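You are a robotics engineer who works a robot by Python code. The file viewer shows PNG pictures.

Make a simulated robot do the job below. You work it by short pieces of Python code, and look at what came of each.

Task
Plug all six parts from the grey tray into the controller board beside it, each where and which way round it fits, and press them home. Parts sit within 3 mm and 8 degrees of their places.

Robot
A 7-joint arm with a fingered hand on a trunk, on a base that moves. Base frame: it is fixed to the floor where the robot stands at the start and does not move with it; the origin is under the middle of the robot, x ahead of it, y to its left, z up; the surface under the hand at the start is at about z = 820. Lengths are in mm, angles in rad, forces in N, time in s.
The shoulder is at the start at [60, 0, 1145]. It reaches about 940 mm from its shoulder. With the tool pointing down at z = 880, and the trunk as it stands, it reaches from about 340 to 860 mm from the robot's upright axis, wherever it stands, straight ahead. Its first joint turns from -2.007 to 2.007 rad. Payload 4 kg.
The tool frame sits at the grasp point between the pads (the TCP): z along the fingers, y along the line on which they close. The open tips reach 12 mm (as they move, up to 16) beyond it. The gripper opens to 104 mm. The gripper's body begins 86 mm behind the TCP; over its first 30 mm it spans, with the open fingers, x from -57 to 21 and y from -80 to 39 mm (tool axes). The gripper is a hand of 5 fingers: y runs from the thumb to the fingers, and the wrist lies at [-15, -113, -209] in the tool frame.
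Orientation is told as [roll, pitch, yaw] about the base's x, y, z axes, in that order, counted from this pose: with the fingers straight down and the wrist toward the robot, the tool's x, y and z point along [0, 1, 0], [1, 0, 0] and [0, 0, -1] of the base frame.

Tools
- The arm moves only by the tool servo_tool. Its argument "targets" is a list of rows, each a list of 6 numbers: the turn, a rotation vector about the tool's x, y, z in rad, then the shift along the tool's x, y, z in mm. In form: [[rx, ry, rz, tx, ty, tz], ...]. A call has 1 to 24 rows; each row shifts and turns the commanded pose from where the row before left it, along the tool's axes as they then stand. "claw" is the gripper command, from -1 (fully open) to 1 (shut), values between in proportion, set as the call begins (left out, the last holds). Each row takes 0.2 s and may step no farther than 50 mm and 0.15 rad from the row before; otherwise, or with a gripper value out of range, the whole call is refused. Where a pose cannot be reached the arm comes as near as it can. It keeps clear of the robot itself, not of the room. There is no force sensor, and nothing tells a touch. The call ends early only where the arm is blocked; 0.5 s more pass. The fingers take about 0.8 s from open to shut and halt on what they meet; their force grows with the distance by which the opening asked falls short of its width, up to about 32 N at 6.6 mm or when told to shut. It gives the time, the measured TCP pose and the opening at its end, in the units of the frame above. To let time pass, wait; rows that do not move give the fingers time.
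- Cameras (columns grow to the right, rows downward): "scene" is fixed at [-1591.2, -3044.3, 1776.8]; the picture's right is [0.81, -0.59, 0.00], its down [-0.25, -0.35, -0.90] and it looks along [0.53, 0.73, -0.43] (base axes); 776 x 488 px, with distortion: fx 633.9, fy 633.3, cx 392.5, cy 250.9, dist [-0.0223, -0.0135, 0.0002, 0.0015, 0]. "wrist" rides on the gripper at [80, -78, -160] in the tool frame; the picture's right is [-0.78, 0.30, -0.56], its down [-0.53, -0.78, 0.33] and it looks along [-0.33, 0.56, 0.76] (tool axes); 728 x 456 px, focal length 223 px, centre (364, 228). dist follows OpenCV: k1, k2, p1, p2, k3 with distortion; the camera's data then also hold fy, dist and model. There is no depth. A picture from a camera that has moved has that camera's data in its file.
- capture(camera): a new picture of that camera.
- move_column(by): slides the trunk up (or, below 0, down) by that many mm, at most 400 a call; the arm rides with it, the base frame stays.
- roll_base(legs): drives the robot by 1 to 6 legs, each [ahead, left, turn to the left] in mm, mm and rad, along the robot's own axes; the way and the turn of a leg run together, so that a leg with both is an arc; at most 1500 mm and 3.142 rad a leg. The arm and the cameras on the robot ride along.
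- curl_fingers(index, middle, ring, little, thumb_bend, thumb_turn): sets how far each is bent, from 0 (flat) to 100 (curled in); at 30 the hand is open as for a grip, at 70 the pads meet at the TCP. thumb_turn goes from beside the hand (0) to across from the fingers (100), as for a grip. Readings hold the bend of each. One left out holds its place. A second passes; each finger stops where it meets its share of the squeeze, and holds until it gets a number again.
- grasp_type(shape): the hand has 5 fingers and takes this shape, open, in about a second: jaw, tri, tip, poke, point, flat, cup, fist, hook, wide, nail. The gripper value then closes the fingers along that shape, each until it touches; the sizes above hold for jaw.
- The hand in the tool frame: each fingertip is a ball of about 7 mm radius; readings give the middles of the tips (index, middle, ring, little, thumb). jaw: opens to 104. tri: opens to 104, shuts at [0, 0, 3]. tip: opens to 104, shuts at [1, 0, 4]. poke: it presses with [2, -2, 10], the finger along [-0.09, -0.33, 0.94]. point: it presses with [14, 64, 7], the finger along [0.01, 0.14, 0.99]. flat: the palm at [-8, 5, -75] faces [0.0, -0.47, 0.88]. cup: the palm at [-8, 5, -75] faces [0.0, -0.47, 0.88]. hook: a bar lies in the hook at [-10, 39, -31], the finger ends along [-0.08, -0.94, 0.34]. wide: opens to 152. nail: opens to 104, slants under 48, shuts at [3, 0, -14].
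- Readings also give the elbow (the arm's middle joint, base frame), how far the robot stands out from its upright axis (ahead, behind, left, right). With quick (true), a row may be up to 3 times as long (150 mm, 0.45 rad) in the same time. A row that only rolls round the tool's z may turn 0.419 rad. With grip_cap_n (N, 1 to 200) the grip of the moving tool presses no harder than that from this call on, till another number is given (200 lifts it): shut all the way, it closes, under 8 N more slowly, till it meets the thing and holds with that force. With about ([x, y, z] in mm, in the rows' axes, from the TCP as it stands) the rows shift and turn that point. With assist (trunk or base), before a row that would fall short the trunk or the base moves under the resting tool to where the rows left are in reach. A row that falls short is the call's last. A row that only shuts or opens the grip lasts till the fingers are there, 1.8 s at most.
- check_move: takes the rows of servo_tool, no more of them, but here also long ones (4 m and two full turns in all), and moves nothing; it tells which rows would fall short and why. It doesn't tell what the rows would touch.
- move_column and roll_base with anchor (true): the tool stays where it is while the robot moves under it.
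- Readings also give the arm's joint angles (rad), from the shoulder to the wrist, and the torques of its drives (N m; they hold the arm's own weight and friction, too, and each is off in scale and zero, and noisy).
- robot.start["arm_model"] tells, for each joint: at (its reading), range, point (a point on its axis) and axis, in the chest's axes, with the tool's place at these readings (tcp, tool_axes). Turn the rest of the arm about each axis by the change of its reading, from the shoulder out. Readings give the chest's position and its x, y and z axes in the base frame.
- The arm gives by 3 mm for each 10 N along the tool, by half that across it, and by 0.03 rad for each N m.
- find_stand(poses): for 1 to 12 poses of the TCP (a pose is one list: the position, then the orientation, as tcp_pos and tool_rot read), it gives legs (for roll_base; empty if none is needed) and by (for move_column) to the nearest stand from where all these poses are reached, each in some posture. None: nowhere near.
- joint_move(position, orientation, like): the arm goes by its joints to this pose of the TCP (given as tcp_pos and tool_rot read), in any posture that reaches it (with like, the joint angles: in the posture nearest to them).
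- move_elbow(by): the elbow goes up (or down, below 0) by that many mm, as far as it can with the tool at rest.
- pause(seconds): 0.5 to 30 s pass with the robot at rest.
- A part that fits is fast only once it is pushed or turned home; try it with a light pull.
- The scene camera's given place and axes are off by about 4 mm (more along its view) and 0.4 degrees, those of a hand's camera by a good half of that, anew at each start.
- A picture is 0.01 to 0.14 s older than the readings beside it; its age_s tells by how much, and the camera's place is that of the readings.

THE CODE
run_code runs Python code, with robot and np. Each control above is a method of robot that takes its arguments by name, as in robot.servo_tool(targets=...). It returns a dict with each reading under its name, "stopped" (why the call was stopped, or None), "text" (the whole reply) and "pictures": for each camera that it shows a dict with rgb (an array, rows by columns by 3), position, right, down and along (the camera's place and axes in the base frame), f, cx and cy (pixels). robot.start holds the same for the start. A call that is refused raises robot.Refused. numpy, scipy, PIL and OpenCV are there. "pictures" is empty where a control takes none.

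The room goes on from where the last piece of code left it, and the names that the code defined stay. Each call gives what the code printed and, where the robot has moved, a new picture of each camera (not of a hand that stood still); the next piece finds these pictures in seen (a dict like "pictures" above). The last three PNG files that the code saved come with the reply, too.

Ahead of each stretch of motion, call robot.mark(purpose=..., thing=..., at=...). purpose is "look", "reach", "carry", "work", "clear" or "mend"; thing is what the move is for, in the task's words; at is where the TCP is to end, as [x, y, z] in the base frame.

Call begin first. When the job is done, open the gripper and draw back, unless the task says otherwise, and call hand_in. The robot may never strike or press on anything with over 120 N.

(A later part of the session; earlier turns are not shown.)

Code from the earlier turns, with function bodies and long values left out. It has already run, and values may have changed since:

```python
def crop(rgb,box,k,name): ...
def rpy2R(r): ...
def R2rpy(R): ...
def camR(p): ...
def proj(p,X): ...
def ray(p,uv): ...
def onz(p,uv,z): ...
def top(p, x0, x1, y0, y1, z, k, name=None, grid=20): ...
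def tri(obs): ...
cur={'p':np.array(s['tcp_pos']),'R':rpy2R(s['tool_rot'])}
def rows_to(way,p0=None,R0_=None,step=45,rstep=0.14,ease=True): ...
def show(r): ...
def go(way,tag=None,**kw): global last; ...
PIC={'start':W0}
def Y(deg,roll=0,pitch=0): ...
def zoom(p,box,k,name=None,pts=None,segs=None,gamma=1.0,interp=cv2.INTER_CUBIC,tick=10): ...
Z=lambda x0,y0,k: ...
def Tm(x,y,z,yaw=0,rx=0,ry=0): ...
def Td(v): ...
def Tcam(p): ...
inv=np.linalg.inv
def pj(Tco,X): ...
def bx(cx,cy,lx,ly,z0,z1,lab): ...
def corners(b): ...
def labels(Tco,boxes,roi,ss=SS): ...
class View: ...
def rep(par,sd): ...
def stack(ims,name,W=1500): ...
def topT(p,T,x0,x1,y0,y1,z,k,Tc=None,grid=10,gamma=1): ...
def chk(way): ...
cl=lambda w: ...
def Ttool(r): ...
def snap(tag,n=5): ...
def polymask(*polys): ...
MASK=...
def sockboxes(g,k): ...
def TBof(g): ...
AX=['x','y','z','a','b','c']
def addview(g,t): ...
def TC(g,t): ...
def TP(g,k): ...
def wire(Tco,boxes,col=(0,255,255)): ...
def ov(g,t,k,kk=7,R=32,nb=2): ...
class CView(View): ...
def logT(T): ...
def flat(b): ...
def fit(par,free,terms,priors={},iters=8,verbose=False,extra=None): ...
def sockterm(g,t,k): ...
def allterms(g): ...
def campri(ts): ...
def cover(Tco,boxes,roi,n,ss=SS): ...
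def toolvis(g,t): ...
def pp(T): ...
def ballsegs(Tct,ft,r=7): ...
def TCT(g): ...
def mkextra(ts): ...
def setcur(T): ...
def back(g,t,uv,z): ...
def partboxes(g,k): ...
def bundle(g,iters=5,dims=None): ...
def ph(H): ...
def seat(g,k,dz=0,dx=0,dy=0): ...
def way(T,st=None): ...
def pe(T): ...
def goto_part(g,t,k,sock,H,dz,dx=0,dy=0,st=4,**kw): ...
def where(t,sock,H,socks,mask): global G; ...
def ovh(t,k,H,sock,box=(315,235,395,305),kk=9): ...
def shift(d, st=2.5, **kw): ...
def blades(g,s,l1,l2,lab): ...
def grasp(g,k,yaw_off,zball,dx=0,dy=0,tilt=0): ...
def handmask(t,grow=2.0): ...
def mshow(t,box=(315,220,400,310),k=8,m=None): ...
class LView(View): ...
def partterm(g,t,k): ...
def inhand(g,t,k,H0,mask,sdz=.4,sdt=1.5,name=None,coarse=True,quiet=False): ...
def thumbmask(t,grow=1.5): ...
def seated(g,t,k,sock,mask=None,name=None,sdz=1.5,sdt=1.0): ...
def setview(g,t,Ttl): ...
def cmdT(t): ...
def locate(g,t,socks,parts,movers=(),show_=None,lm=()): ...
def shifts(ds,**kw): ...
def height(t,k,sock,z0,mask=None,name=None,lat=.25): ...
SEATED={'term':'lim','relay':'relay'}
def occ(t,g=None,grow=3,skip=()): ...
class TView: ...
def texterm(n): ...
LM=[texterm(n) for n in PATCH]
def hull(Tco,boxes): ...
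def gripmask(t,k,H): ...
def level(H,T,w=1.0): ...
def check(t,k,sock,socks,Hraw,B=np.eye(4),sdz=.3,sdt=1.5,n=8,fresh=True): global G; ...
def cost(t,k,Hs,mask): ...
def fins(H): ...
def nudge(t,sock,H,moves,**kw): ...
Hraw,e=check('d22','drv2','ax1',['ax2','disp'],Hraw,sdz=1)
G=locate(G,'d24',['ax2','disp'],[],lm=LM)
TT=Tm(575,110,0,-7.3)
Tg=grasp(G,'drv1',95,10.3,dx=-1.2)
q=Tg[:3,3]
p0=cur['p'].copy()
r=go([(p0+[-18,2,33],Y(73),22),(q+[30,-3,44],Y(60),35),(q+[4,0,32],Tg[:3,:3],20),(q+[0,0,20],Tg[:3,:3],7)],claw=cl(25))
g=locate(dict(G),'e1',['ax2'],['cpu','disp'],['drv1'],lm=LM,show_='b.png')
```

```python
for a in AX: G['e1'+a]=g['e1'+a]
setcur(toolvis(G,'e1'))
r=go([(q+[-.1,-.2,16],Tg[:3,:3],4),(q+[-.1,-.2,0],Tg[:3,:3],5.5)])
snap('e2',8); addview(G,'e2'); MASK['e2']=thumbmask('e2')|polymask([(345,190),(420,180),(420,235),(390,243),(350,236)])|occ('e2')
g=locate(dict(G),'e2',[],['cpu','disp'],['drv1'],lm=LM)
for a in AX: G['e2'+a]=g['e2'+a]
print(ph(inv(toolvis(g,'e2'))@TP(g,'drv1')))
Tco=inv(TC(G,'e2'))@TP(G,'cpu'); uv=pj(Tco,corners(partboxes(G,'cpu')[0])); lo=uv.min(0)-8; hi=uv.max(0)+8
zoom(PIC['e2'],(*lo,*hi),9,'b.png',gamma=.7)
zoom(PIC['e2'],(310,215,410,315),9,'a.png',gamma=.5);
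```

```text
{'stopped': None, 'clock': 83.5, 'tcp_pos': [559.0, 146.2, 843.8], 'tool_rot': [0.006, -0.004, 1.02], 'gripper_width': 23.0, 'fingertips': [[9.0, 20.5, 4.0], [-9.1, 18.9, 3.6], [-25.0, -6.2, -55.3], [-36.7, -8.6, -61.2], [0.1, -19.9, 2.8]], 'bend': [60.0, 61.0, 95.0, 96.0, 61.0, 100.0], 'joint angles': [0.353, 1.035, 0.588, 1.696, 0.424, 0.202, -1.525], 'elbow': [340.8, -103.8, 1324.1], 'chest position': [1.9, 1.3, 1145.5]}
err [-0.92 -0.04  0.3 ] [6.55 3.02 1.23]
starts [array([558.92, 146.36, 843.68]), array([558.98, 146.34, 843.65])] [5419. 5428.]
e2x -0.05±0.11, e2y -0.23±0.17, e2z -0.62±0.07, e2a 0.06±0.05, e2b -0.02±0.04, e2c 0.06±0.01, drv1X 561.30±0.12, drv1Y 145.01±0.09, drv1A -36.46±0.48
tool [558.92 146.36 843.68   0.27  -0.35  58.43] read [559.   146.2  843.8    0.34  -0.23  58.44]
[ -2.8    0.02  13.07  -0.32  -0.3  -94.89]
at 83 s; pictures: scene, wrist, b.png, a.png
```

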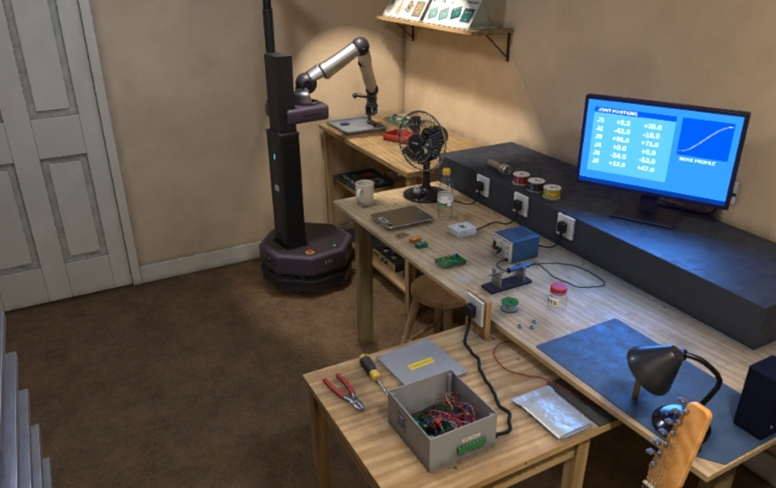

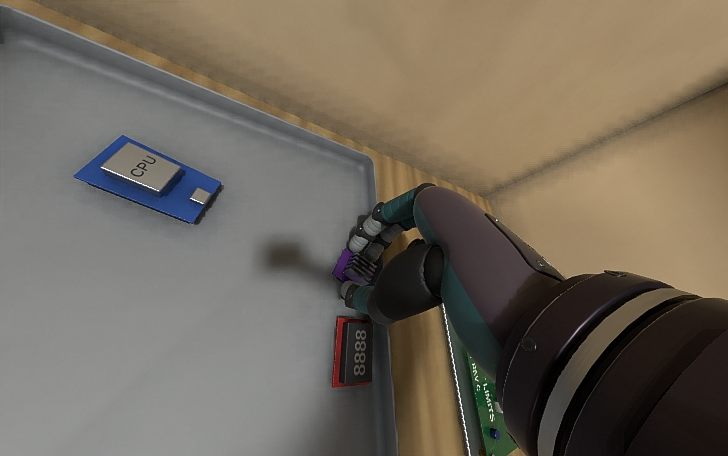

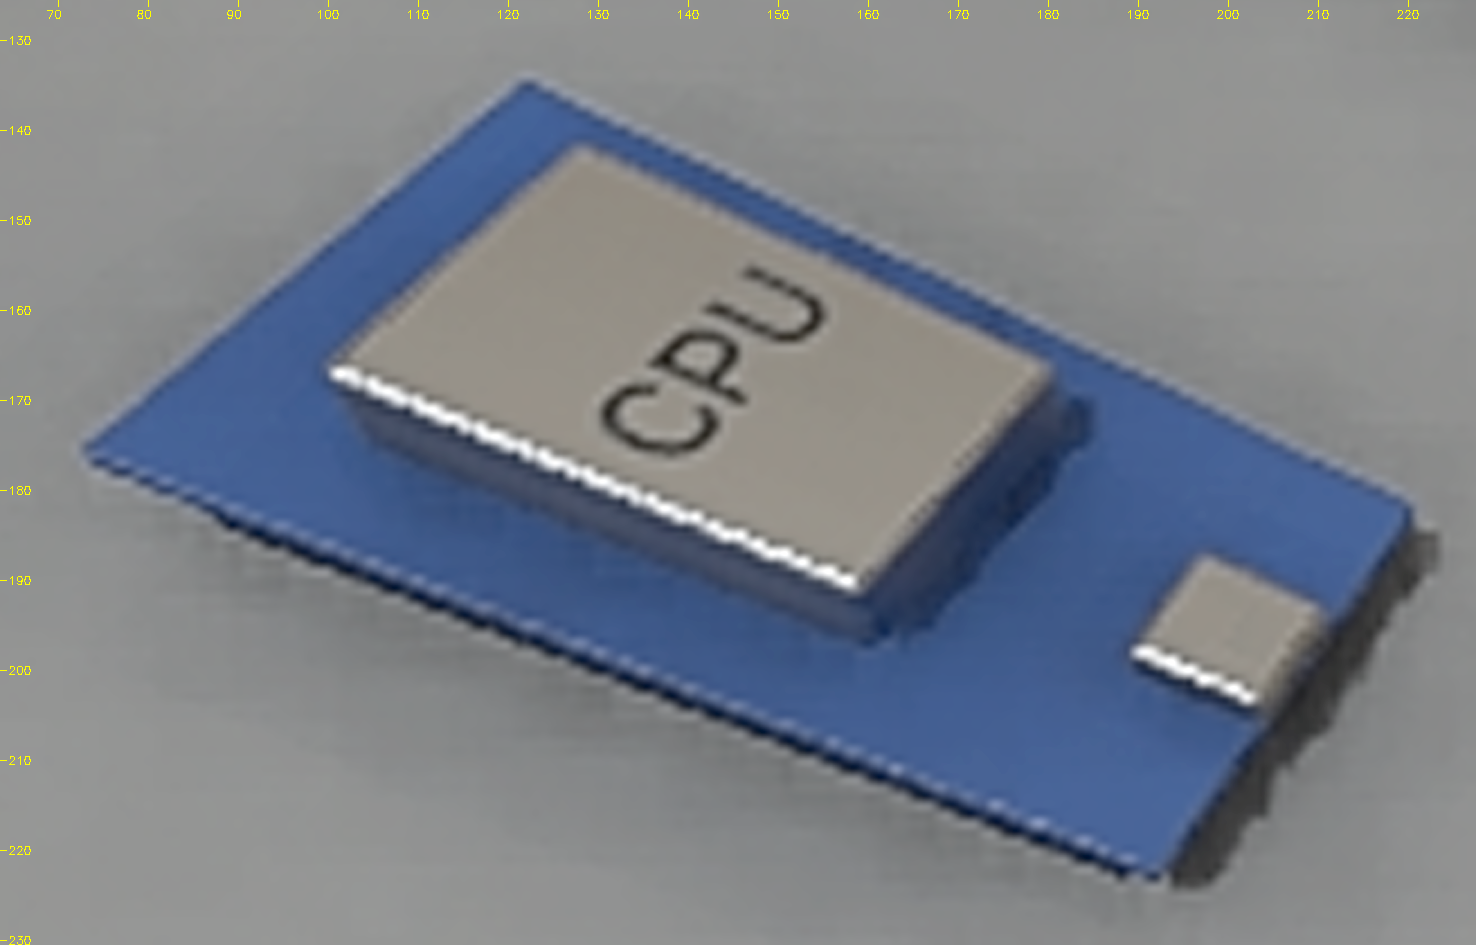

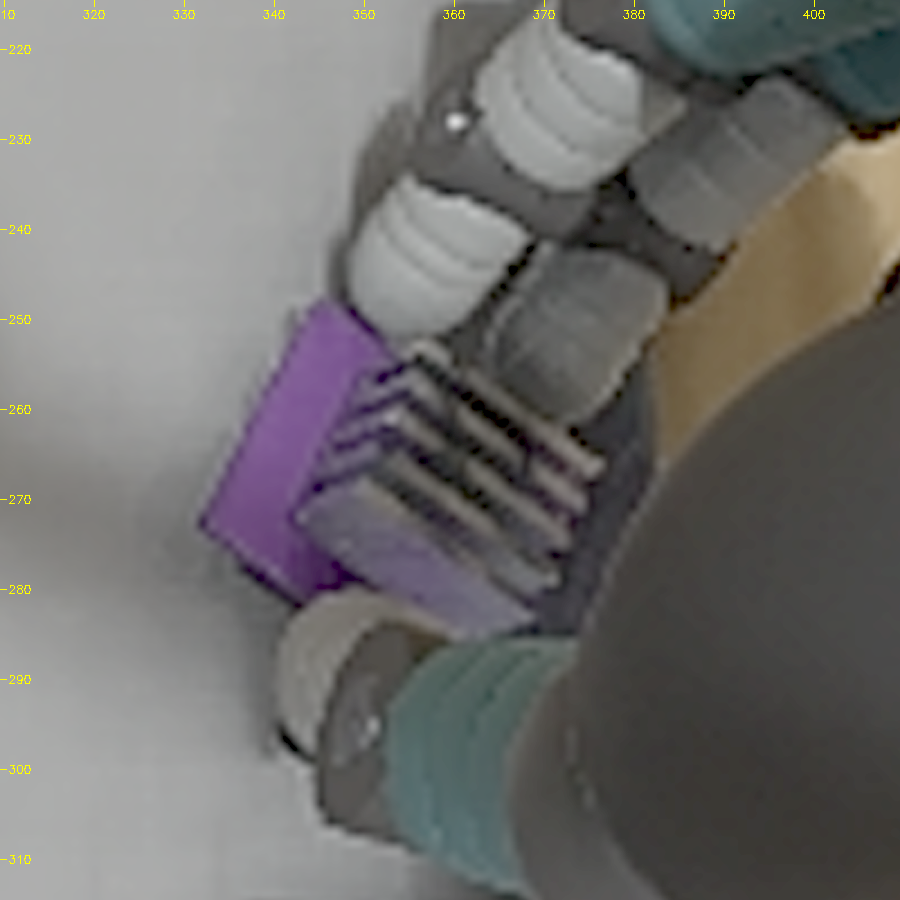

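```python
G.update(drv1X=g['drv1X'],drv1Y=g['drv1Y'])
r=robot.servo_tool(targets=[[0,0,0,-1.7,0,0]]+[[0]*6]*6,claw=1,grip_cap_n=8); last=r; show(r); cur['p']=cur['p']+cur['R']@[-1.7,0,0]
snap('e3',8); addview(G,'e3'); MASK['e3']=handmask('e3')|occ('e3')
G=locate(G,'e3',[],['cpu','disp'],lm=LM)
H0=inv(toolvis(G,'e3'))@TP(G,'drv1'); print(ph(H0))
Hraw=inhand(G,'e3','drv1',H0,thumbmask('e3'),sdz=.1,sdt=1)
Hraw=inhand(G,'e3','drv1',Hraw,gripmask('e3','drv1',Hraw),sdz=.1,sdt=1.5,name='b.png',coarse=False); print(ph(Hraw))
stack([zoom(PIC['e3'],(325,240,385,295),12,gamma=.6,segs=sg) for sg in(None,fins(Hraw))],'a.png')
```

```text
{'stopped': None, 'clock': 85.0, 'tcp_pos': [562.3, 144.4, 843.9], 'tool_rot': [0.006, -0.004, 1.02], 'gripper_width': 10.7, 'fingertips': [[8.9, 12.2, 5.4], [-8.9, 14.2, 4.1], [-24.0, -7.5, -61.3], [-35.9, -6.8, -67.6], [-1.9, -15.4, 2.9]], 'bend': [65.0, 64.0, 99.0, 100.0, 66.0, 100.0], 'joint angles': [0.349, 1.035, 0.585, 1.689, 0.422, 0.209, -1.522], 'elbow': [344.0, -99.0, 1327.5], 'chest position': [1.7, 1.3, 1145.5]}
starts [array([560.99, 145.81, 844.19]), array([560.97, 145.82, 844.2 ])] [5085. 5079.]
e3x -1.09±0.11, e3y -0.22±0.17, e3z 0.03±0.07, e3a 0.09±0.05, e3b -0.00±0.04, e3c 0.00±0.01
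tool [560.97 145.82 844.2    0.25  -0.3   58.43] read [562.3  144.4  843.9    0.34  -0.23  58.44]
[ -0.77  -0.58  13.6   -0.28  -0.27 -95.05]
hx 1.83±0.17, hy -0.28±0.16, hz 0.00±0.10, ha -1.53±0.61, hb -0.21±0.74, hc 5.79±0.56
hx 0.02±0.18, hy -0.08±0.20, hz 0.00±0.10, ha -0.42±0.79, hb 0.11±0.87, hc -0.23±0.56
[ -2.59  -1.1   13.58  -2.26  -0.28 -89.49]
at 85 s; pictures: scene, wrist, b.png, a.png
```

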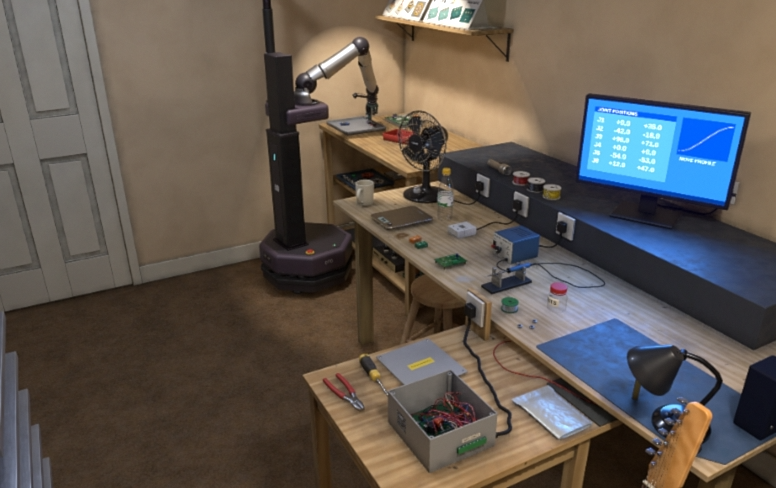

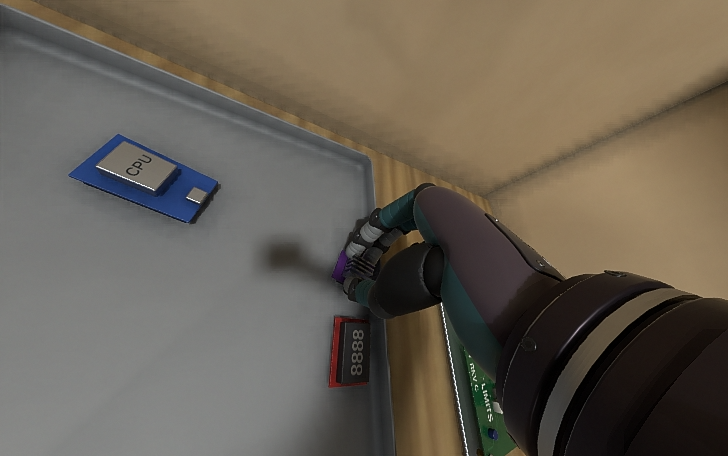

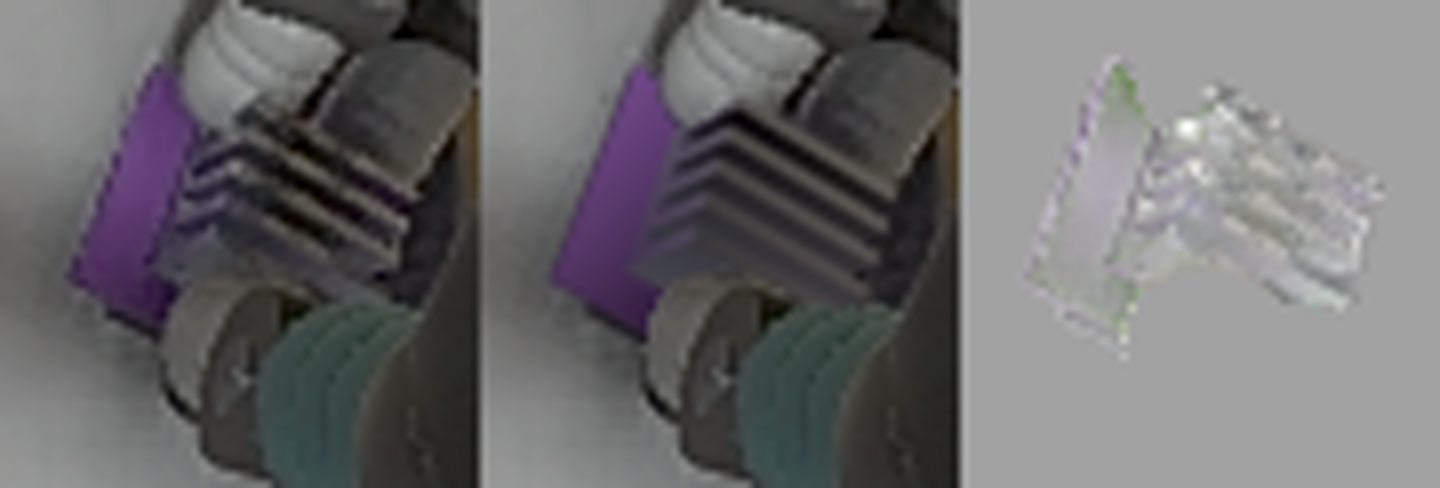

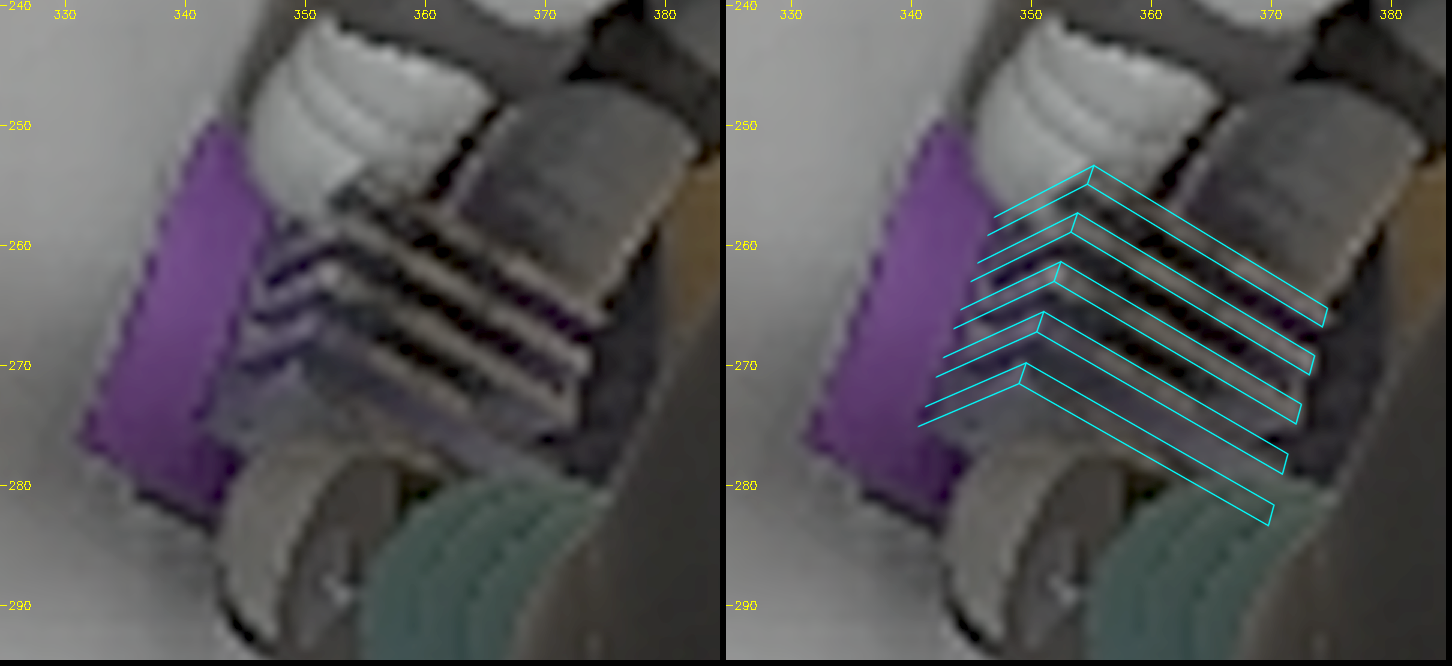

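```python
def atdepth(H,z):
    cam=inv(TCT(G))[:3,3]; h=H.copy(); d=H[:3,3]-cam; h[:3,3]+=d*(z-H[2,3])/d[2]; return h
ZREF=13.35; Hraw=atdepth(Hraw,ZREF)
Tg=seat(G,'ax2',12.5)@inv(Hraw); print(pp(Tg))
setcur(toolvis(G,'e3')); p0=cur['p'].copy(); q=Tg[:3,3]
W=[(p0+[-1,0,10],cur['R'],5),(p0+[-1,0,30],cur['R'],12),(p0+[22,-10,48],Y(62),25),(q+[-26,12,24],Y(pp(Tg)[5]-3),32),(q+[-4,1,10],Tg[:3,:3],18),way(Tg,5)]
t=robot.check_move(targets=rows_to(W)[0])['text']; print(t); assert t.startswith('every')
robot.mark(purpose='carry',thing='second axis driver to the AXIS 2 sockets',at=(seat(G,'ax2',.7)@inv(Hraw))[:3,3].tolist())
r=go(W); print(r['joint torques'])
Hraw,e=check('e4','drv1','ax2',['cpu','disp'],Hraw,sdz=.05)
stack([zoom(PIC['e4'],(325,240,385,295),12,gamma=.6,segs=sg) for sg in(None,fins(Hraw))],'c.png')
```

```text
[731.5   61.81 871.38   0.3   -2.26  82.09]
every row is in reach
fingertips at the last pose, as now bent (base frame): [[725.0, 73.0, 866.0], [743.0, 72.0, 867.0], [755.0, 47.0, 931.0], [767.0, 45.0, 937.0], [731.0, 44.0, 867.0]]
{'stopped': None, 'clock': 88.8, 'tcp_pos': [732.6, 59.4, 870.8], 'tool_rot': [0.002, -0.036, 1.424], 'gripper_width': 11.1, 'fingertips': [[9.4, 13.4, 5.1], [-8.9, 14.2, 4.1], [-25.7, -4.9, -64.7], [-37.7, -5.8, -70.2], [-0.1, -15.8, 2.8]], 'bend': [65.0, 64.0, 100.0, 100.0, 65.0, 100.0], 'joint angles': [0.209, 1.429, 0.449, 0.536, 0.257, 1.199, -1.66], 'elbow': [396.1, -73.0, 1193.8], 'chest position': [3.3, -0.1, 1145.1]}
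err [ 1.1  -2.41 -0.58] [-3.89 -2.68 -8.87]
[-0.64, -33.86, 2.8, -5.76, 0.73, -0.15, -0.02]
starts [array([733.37,  60.28, 870.68]), array([732.16,  62.06, 871.65])] [2790. 9154.]
e4x 0.52±0.16, e4y 0.29±0.11, e4z -0.56±0.11, e4a 0.07±0.03, e4b -0.07±0.05, e4c 0.18±0.01
tool [733.37  60.28 870.68   0.12  -1.99  81.74] read [732.6   59.4  870.8    0.11  -2.06  81.59]
hx 0.11±0.14, hy -0.02±0.12, hz 0.00±0.03, ha -0.07±0.42, hb -0.59±0.62, hc -0.27±0.44
in hand [ -2.34  -1.11  13.35  -2.65  -1.82 -89.9 ]
PART IN SOCKET FRAME [ 1.95 -1.26 11.82 -0.66 -1.71 -0.82] tips [ 2.15 -1.34  5.1 ]
at 89 s; pictures: scene, wrist, b.png, a.png, c.png
```

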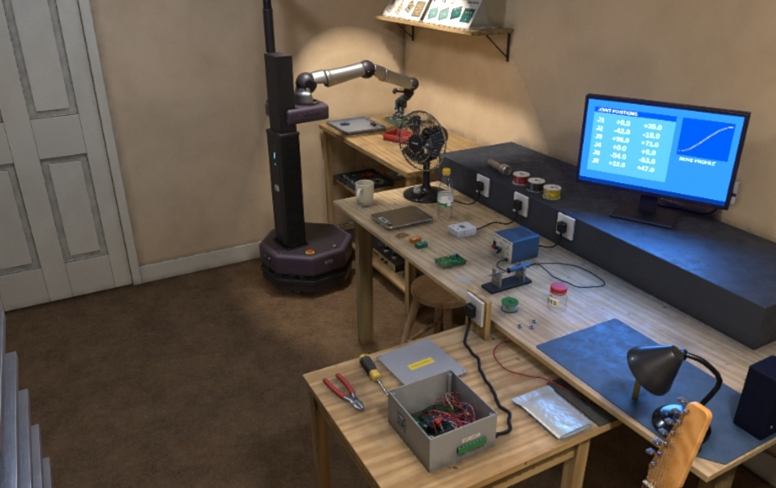

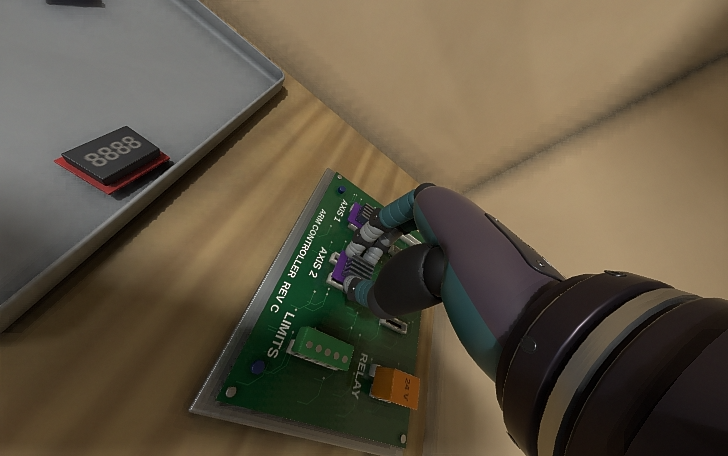

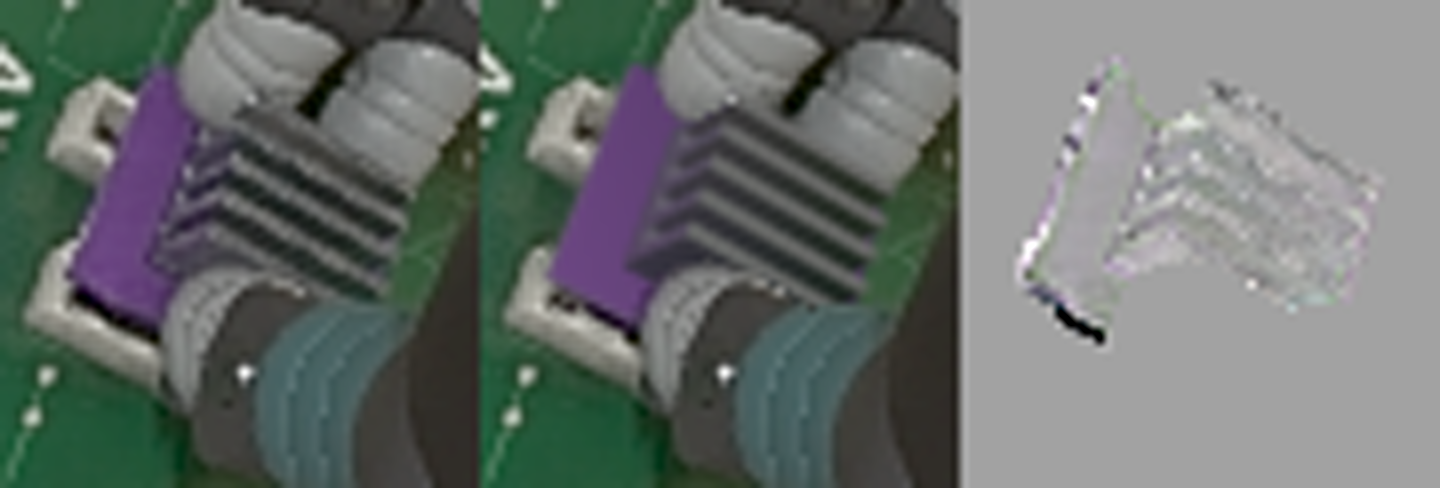

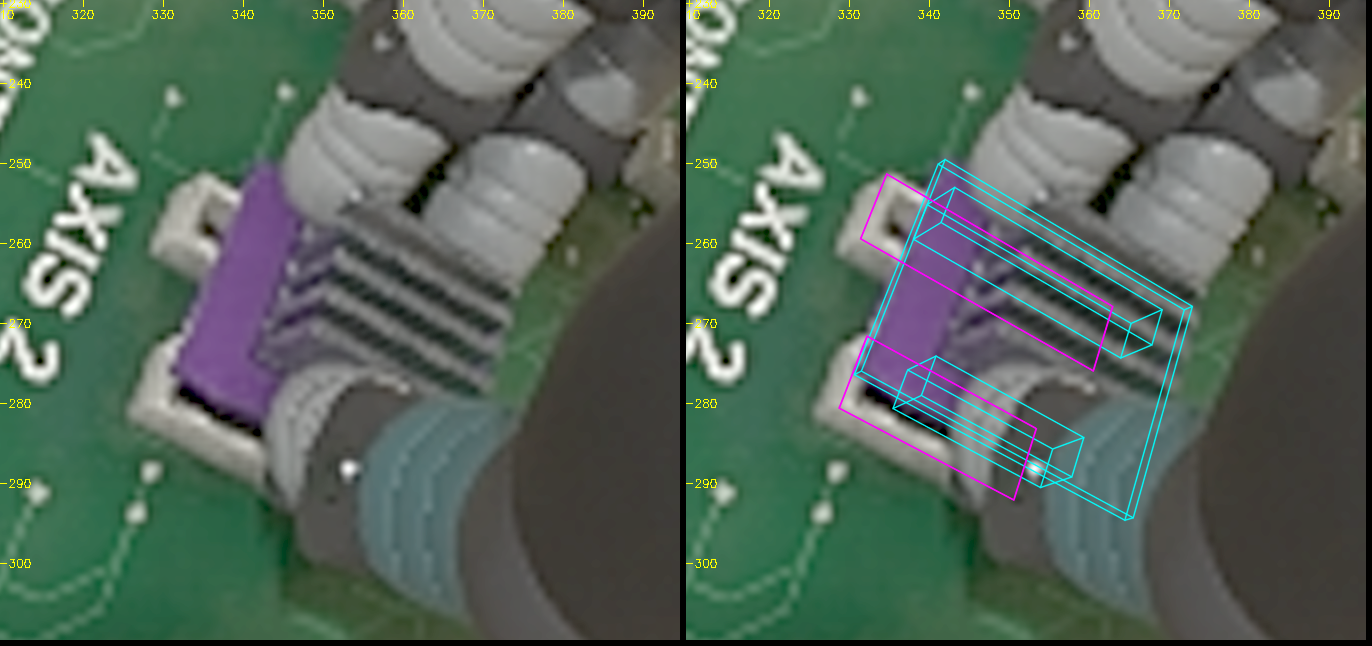

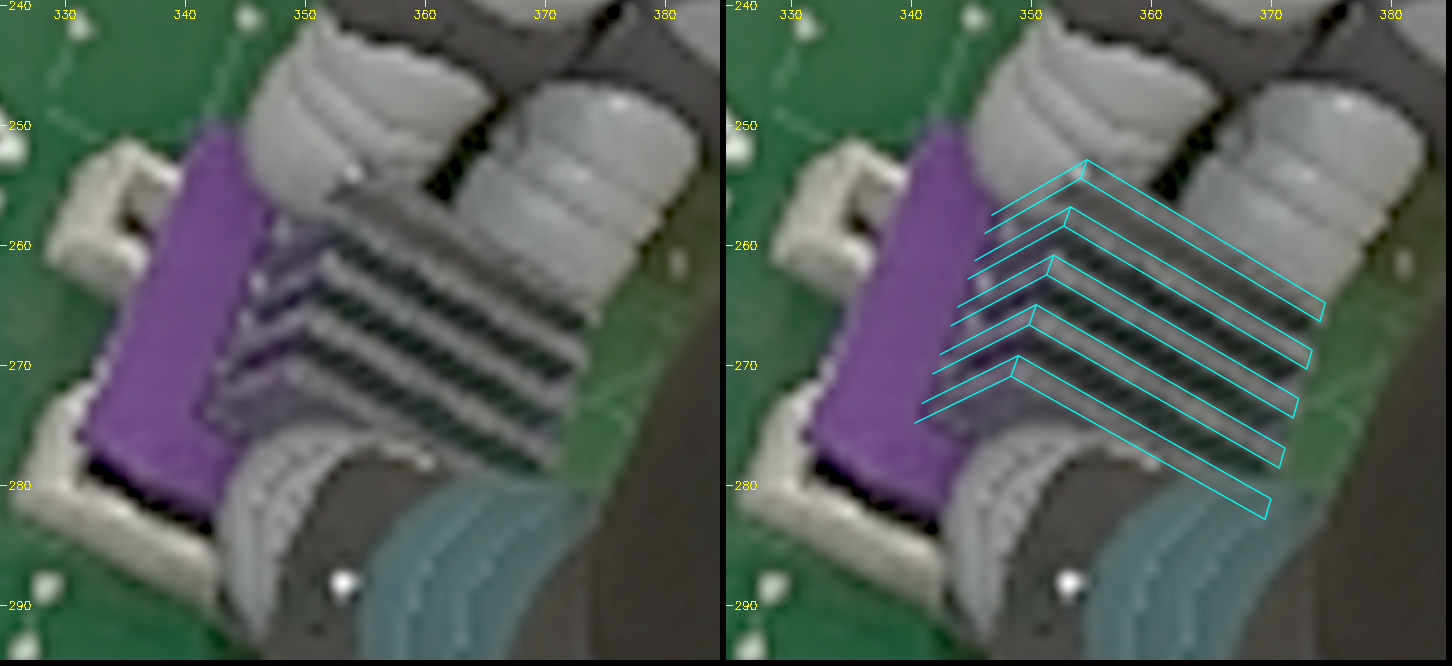

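```python
r=nudge('e4','ax2',Hraw,[(-2.15,1.35,-3.2,0.6,0.8,0.8,1.5)])
Hraw,e=check('e5','drv1','ax2',['disp'],Hraw,sdz=.05); print(cur['p'])
```

```text
{'stopped': None, 'clock': 90.2, 'tcp_pos': [731.5, 61.1, 867.4], 'tool_rot': [0.016, -0.052, 1.441], 'gripper_width': 11.1, 'fingertips': [[9.4, 13.4, 5.1], [-8.9, 14.2, 4.1], [-25.7, -4.9, -64.7], [-37.7, -5.8, -70.2], [-0.1, -15.8, 2.8]], 'bend': [65.0, 64.0, 100.0, 100.0, 65.0, 100.0], 'joint angles': [0.206, 1.45, 0.456, 0.51, 0.26, 1.227, -1.67], 'elbow': [399.7, -70.2, 1187.3], 'chest position': [3.2, -0.1, 1145.1]}
err [ 1.72 -2.05 -0.82] [ 1.67 -3.44 -5.25]
torques [-0.38, -34.28, 2.85, -5.34, 0.67, 0.07, 0.05]
starts [array([731.3 ,  61.99, 866.78]), array([731.3 ,  61.99, 866.78])] [2980. 2981.]
e5x -0.17±0.15, e5y -0.87±0.10, e5z -0.05±0.10, e5a 0.07±0.03, e5b -0.01±0.05, e5c 0.14±0.01
tool [731.3   61.99 866.78   0.79  -2.81  82.6 ] read [731.5   61.1  867.4    0.92  -2.98  82.56]
hx 0.00±0.12, hy -0.02±0.13, hz 0.00±0.03, ha -0.07±0.44, hb -0.04±0.57, hc -0.06±0.41
in hand [ -2.33  -1.17  13.34  -2.93  -1.91 -89.86]
PART IN SOCKET FRAME [-0.48  0.34  7.88 -0.12 -1.13  0.09] tips [-0.35  0.33  1.17]
[729.78  63.15 868.22]
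at 90 s; pictures: scene, wrist, b.png, a.png
```

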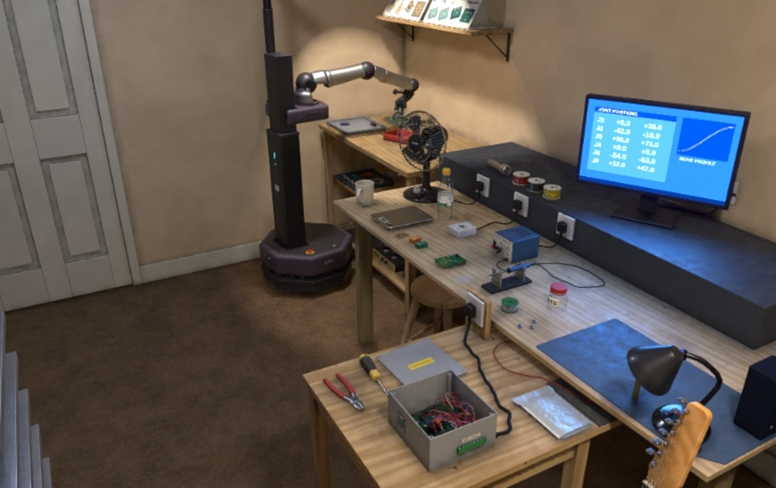

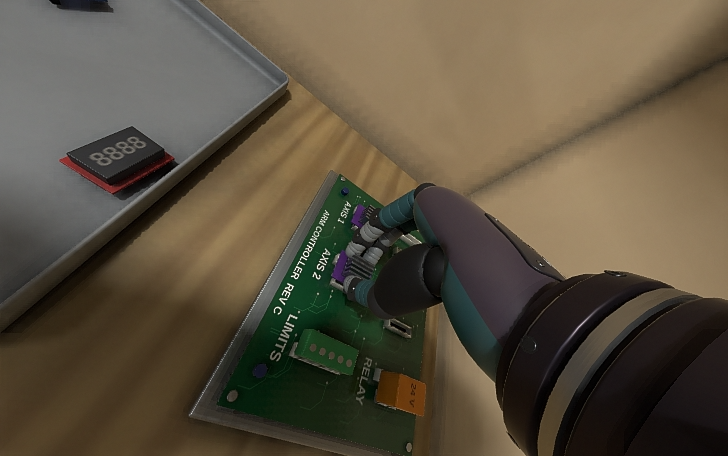

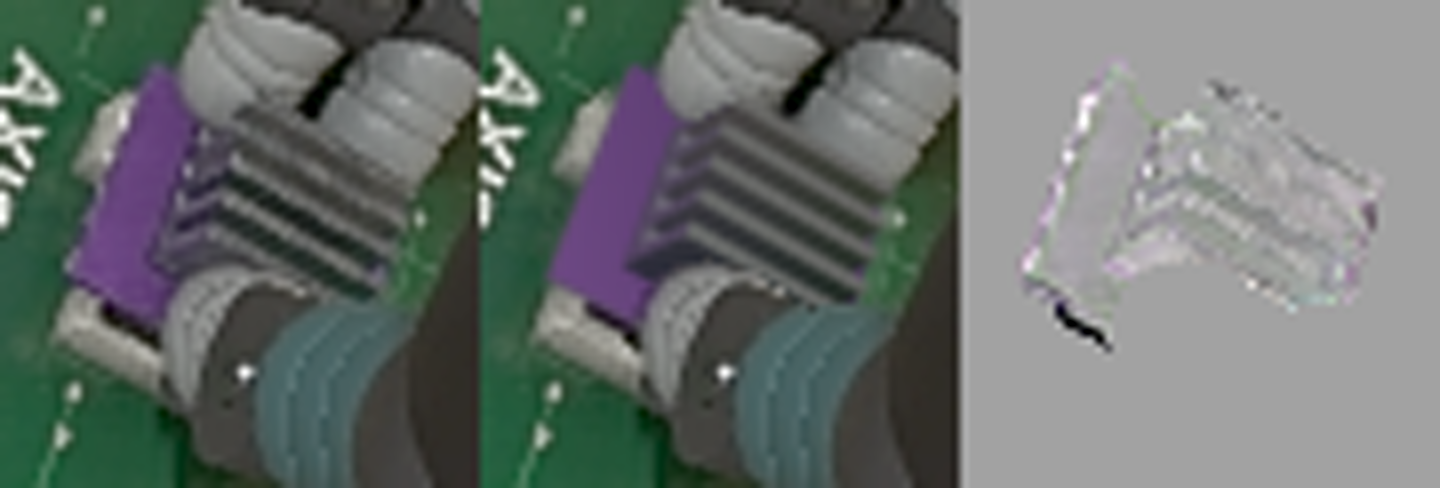

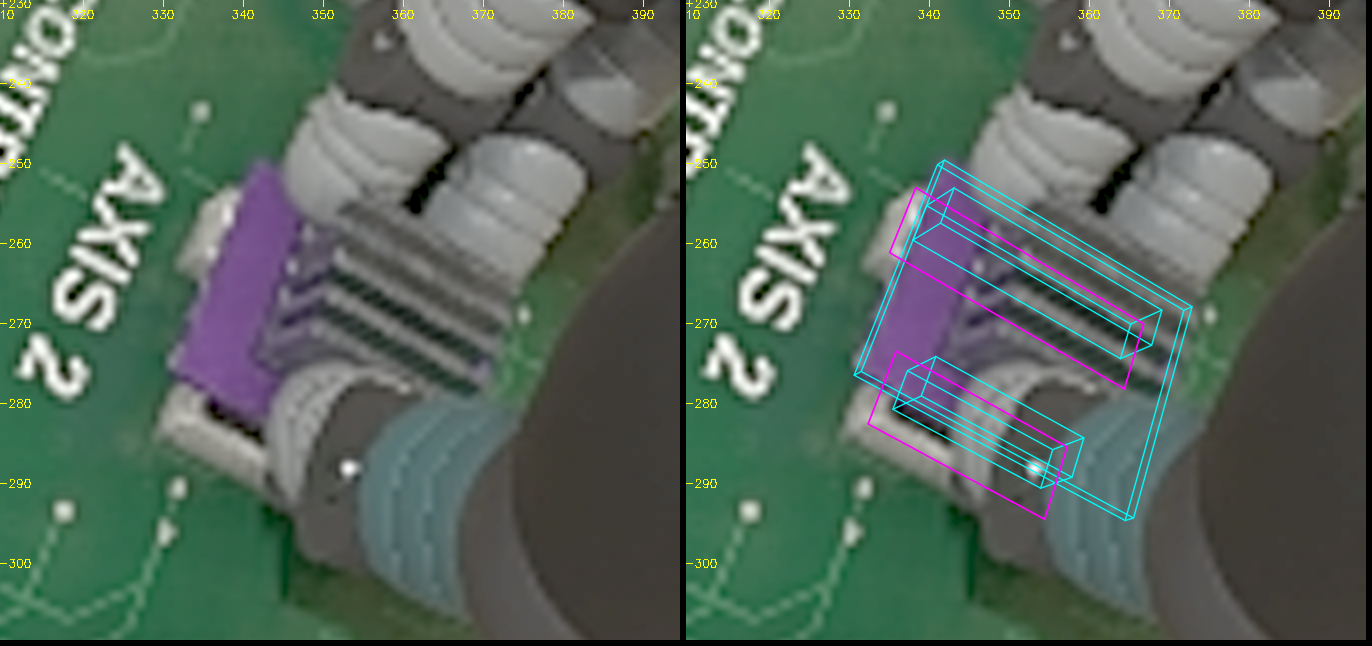

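```python
import inspect
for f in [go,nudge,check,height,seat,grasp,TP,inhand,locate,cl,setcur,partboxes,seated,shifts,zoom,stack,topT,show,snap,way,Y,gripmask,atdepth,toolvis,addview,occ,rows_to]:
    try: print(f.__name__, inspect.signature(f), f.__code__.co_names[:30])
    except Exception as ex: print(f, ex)
import re
print({k:round(float(v),2) for k,v in G.items() if not re.match(r'^[trde]\d+[xyzabc]$',k) and np.isscalar(v)})
```

```text
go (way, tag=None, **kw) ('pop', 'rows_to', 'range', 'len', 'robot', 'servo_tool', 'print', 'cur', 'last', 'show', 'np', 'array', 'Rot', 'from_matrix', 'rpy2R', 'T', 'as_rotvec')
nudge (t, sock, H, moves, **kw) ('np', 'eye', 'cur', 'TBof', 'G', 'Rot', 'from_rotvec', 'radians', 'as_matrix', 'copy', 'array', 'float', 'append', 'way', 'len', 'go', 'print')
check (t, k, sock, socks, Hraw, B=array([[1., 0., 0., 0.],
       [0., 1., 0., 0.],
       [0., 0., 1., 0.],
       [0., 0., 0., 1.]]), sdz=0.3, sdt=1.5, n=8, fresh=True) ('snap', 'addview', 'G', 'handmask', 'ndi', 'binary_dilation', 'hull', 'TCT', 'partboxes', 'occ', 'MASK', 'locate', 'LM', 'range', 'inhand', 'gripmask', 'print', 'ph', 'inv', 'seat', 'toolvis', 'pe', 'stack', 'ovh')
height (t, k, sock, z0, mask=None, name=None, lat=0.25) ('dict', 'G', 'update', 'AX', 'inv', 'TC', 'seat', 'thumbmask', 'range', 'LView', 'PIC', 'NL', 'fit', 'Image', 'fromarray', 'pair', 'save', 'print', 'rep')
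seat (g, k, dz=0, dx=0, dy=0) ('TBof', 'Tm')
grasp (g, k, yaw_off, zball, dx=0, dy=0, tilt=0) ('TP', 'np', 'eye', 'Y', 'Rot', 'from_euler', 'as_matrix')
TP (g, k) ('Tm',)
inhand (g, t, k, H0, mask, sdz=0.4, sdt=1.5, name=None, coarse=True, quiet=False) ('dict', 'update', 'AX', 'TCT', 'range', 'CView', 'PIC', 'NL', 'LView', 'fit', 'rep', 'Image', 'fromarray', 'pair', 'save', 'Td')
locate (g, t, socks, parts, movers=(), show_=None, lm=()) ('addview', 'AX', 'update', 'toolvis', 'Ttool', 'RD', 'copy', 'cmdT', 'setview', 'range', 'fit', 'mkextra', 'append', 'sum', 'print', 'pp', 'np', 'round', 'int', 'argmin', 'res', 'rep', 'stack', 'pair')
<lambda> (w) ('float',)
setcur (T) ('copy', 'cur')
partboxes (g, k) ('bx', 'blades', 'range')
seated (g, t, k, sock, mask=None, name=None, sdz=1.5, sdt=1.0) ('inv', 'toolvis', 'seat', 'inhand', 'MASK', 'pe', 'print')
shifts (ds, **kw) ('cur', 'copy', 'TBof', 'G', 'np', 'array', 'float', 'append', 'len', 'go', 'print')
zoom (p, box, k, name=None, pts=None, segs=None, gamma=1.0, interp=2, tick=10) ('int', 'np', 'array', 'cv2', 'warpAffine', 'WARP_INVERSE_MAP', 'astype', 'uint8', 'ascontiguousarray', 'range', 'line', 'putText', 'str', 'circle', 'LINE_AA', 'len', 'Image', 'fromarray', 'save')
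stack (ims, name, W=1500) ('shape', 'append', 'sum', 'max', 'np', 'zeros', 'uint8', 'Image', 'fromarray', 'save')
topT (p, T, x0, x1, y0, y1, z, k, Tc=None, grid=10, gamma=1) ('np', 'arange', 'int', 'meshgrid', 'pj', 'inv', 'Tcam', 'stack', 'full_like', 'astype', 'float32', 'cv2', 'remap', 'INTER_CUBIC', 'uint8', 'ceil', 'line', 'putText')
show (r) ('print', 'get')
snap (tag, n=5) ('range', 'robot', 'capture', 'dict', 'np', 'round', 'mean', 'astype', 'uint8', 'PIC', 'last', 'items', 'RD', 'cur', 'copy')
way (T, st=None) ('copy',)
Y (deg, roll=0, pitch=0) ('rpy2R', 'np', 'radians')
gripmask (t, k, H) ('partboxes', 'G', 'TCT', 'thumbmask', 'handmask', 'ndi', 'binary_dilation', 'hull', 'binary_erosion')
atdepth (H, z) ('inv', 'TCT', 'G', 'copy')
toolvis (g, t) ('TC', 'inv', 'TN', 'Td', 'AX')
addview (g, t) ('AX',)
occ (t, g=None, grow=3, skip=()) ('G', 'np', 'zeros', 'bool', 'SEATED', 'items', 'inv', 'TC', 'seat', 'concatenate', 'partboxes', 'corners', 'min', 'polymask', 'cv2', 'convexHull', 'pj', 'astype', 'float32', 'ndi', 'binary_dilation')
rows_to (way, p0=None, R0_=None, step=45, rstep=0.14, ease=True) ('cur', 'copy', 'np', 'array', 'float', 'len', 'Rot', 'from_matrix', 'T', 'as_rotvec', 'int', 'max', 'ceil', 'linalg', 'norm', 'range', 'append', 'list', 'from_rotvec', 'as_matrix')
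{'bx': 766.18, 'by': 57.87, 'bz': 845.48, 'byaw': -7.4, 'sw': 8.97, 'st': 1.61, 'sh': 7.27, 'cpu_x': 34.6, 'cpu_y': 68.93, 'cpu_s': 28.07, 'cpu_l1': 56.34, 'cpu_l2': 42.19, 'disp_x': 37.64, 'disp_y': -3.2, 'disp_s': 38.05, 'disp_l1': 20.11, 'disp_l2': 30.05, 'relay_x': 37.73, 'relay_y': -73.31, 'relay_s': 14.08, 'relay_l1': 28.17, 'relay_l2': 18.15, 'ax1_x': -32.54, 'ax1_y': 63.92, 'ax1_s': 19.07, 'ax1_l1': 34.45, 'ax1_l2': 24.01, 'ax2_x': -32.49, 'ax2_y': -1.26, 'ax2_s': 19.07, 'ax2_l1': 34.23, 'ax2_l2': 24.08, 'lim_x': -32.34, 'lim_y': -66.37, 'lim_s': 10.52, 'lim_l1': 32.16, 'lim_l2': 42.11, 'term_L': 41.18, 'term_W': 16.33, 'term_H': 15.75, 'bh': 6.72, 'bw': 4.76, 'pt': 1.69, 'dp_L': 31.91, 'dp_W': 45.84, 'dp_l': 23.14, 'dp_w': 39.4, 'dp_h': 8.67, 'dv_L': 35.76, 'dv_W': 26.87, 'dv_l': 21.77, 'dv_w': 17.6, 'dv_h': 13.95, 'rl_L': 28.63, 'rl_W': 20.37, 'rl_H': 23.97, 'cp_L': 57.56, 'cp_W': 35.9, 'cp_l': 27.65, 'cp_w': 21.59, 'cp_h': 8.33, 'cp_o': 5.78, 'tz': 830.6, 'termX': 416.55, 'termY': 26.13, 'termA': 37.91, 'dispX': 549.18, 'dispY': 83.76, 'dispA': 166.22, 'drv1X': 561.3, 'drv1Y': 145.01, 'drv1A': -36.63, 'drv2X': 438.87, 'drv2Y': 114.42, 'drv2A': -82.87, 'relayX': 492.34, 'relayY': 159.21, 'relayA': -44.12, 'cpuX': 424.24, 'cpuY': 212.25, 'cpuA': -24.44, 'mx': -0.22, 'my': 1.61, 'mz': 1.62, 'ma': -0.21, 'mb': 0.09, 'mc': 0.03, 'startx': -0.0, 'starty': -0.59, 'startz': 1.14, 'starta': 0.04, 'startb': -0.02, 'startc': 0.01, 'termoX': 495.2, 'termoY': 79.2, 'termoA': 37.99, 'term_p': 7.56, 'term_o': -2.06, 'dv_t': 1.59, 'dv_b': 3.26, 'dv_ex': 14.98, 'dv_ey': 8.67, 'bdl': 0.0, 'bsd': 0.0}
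at 90 s; pictures: none, as the robot has not moved
```

```python
S=seat(G,'ax2')
robot.mark(purpose='work',thing='second driver into AXIS 2',at=[731.3,62.0,860.0])
nudge('e5','ax2',Hraw,[(0.25,-0.25,0,0,0,0),(0,0,-3.8,0,0,0,1.3)])
Hraw,e=check('e6','drv1','ax2',['disp'],Hraw,sdz=.05)
```

```text
{'stopped': None, 'clock': 91.3, 'tcp_pos': [728.8, 60.1, 865.0], 'tool_rot': [0.015, -0.05, 1.437], 'gripper_width': 11.7, 'fingertips': [[9.4, 13.4, 5.1], [-8.7, 13.7, 4.0], [-25.7, -4.9, -64.7], [-37.7, -5.8, -70.2], [1.5, -15.6, 2.4]], 'bend': [65.0, 65.0, 100.0, 100.0, 65.0, 100.0], 'joint angles': [0.208, 1.454, 0.454, 0.508, 0.26, 1.227, -1.674], 'elbow': [399.4, -71.8, 1189.2], 'chest position': [1.8, 0.4, 1146.0]}
err [-1.2  -2.77  0.58] [-0.45 -4.18 -9.3 ]
torques [-0.57, -29.6, 1.87, -4.79, 0.2, -0.26, -0.01]
starts [array([730.86,  60.6 , 865.9 ]), array([729.63,  62.81, 866.65])] [2929. 9252.]
e6x 0.83±0.15, e6y -0.74±0.10, e6z -0.41±0.10, e6a 0.09±0.03, e6b -0.08±0.05, e6c 0.23±0.01
tool [730.86  60.6  865.9    0.77  -2.77  82.53] read [728.8   60.1  865.     0.86  -2.86  82.33]
hx -0.03±0.12, hy 0.05±0.12, hz 0.00±0.03, ha 0.20±0.43, hb 0.14±0.61, hc 0.11±0.42
in hand [ -1.39  -0.96  13.38  -1.83  -1.58 -92.21]
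PART IN SOCKET FRAME [-1.67 -0.9   6.99  0.91 -0.71 -2.32] tips [-1.58 -0.8   0.27]
at 91 s; pictures: scene, wrist, b.png, a.png
```

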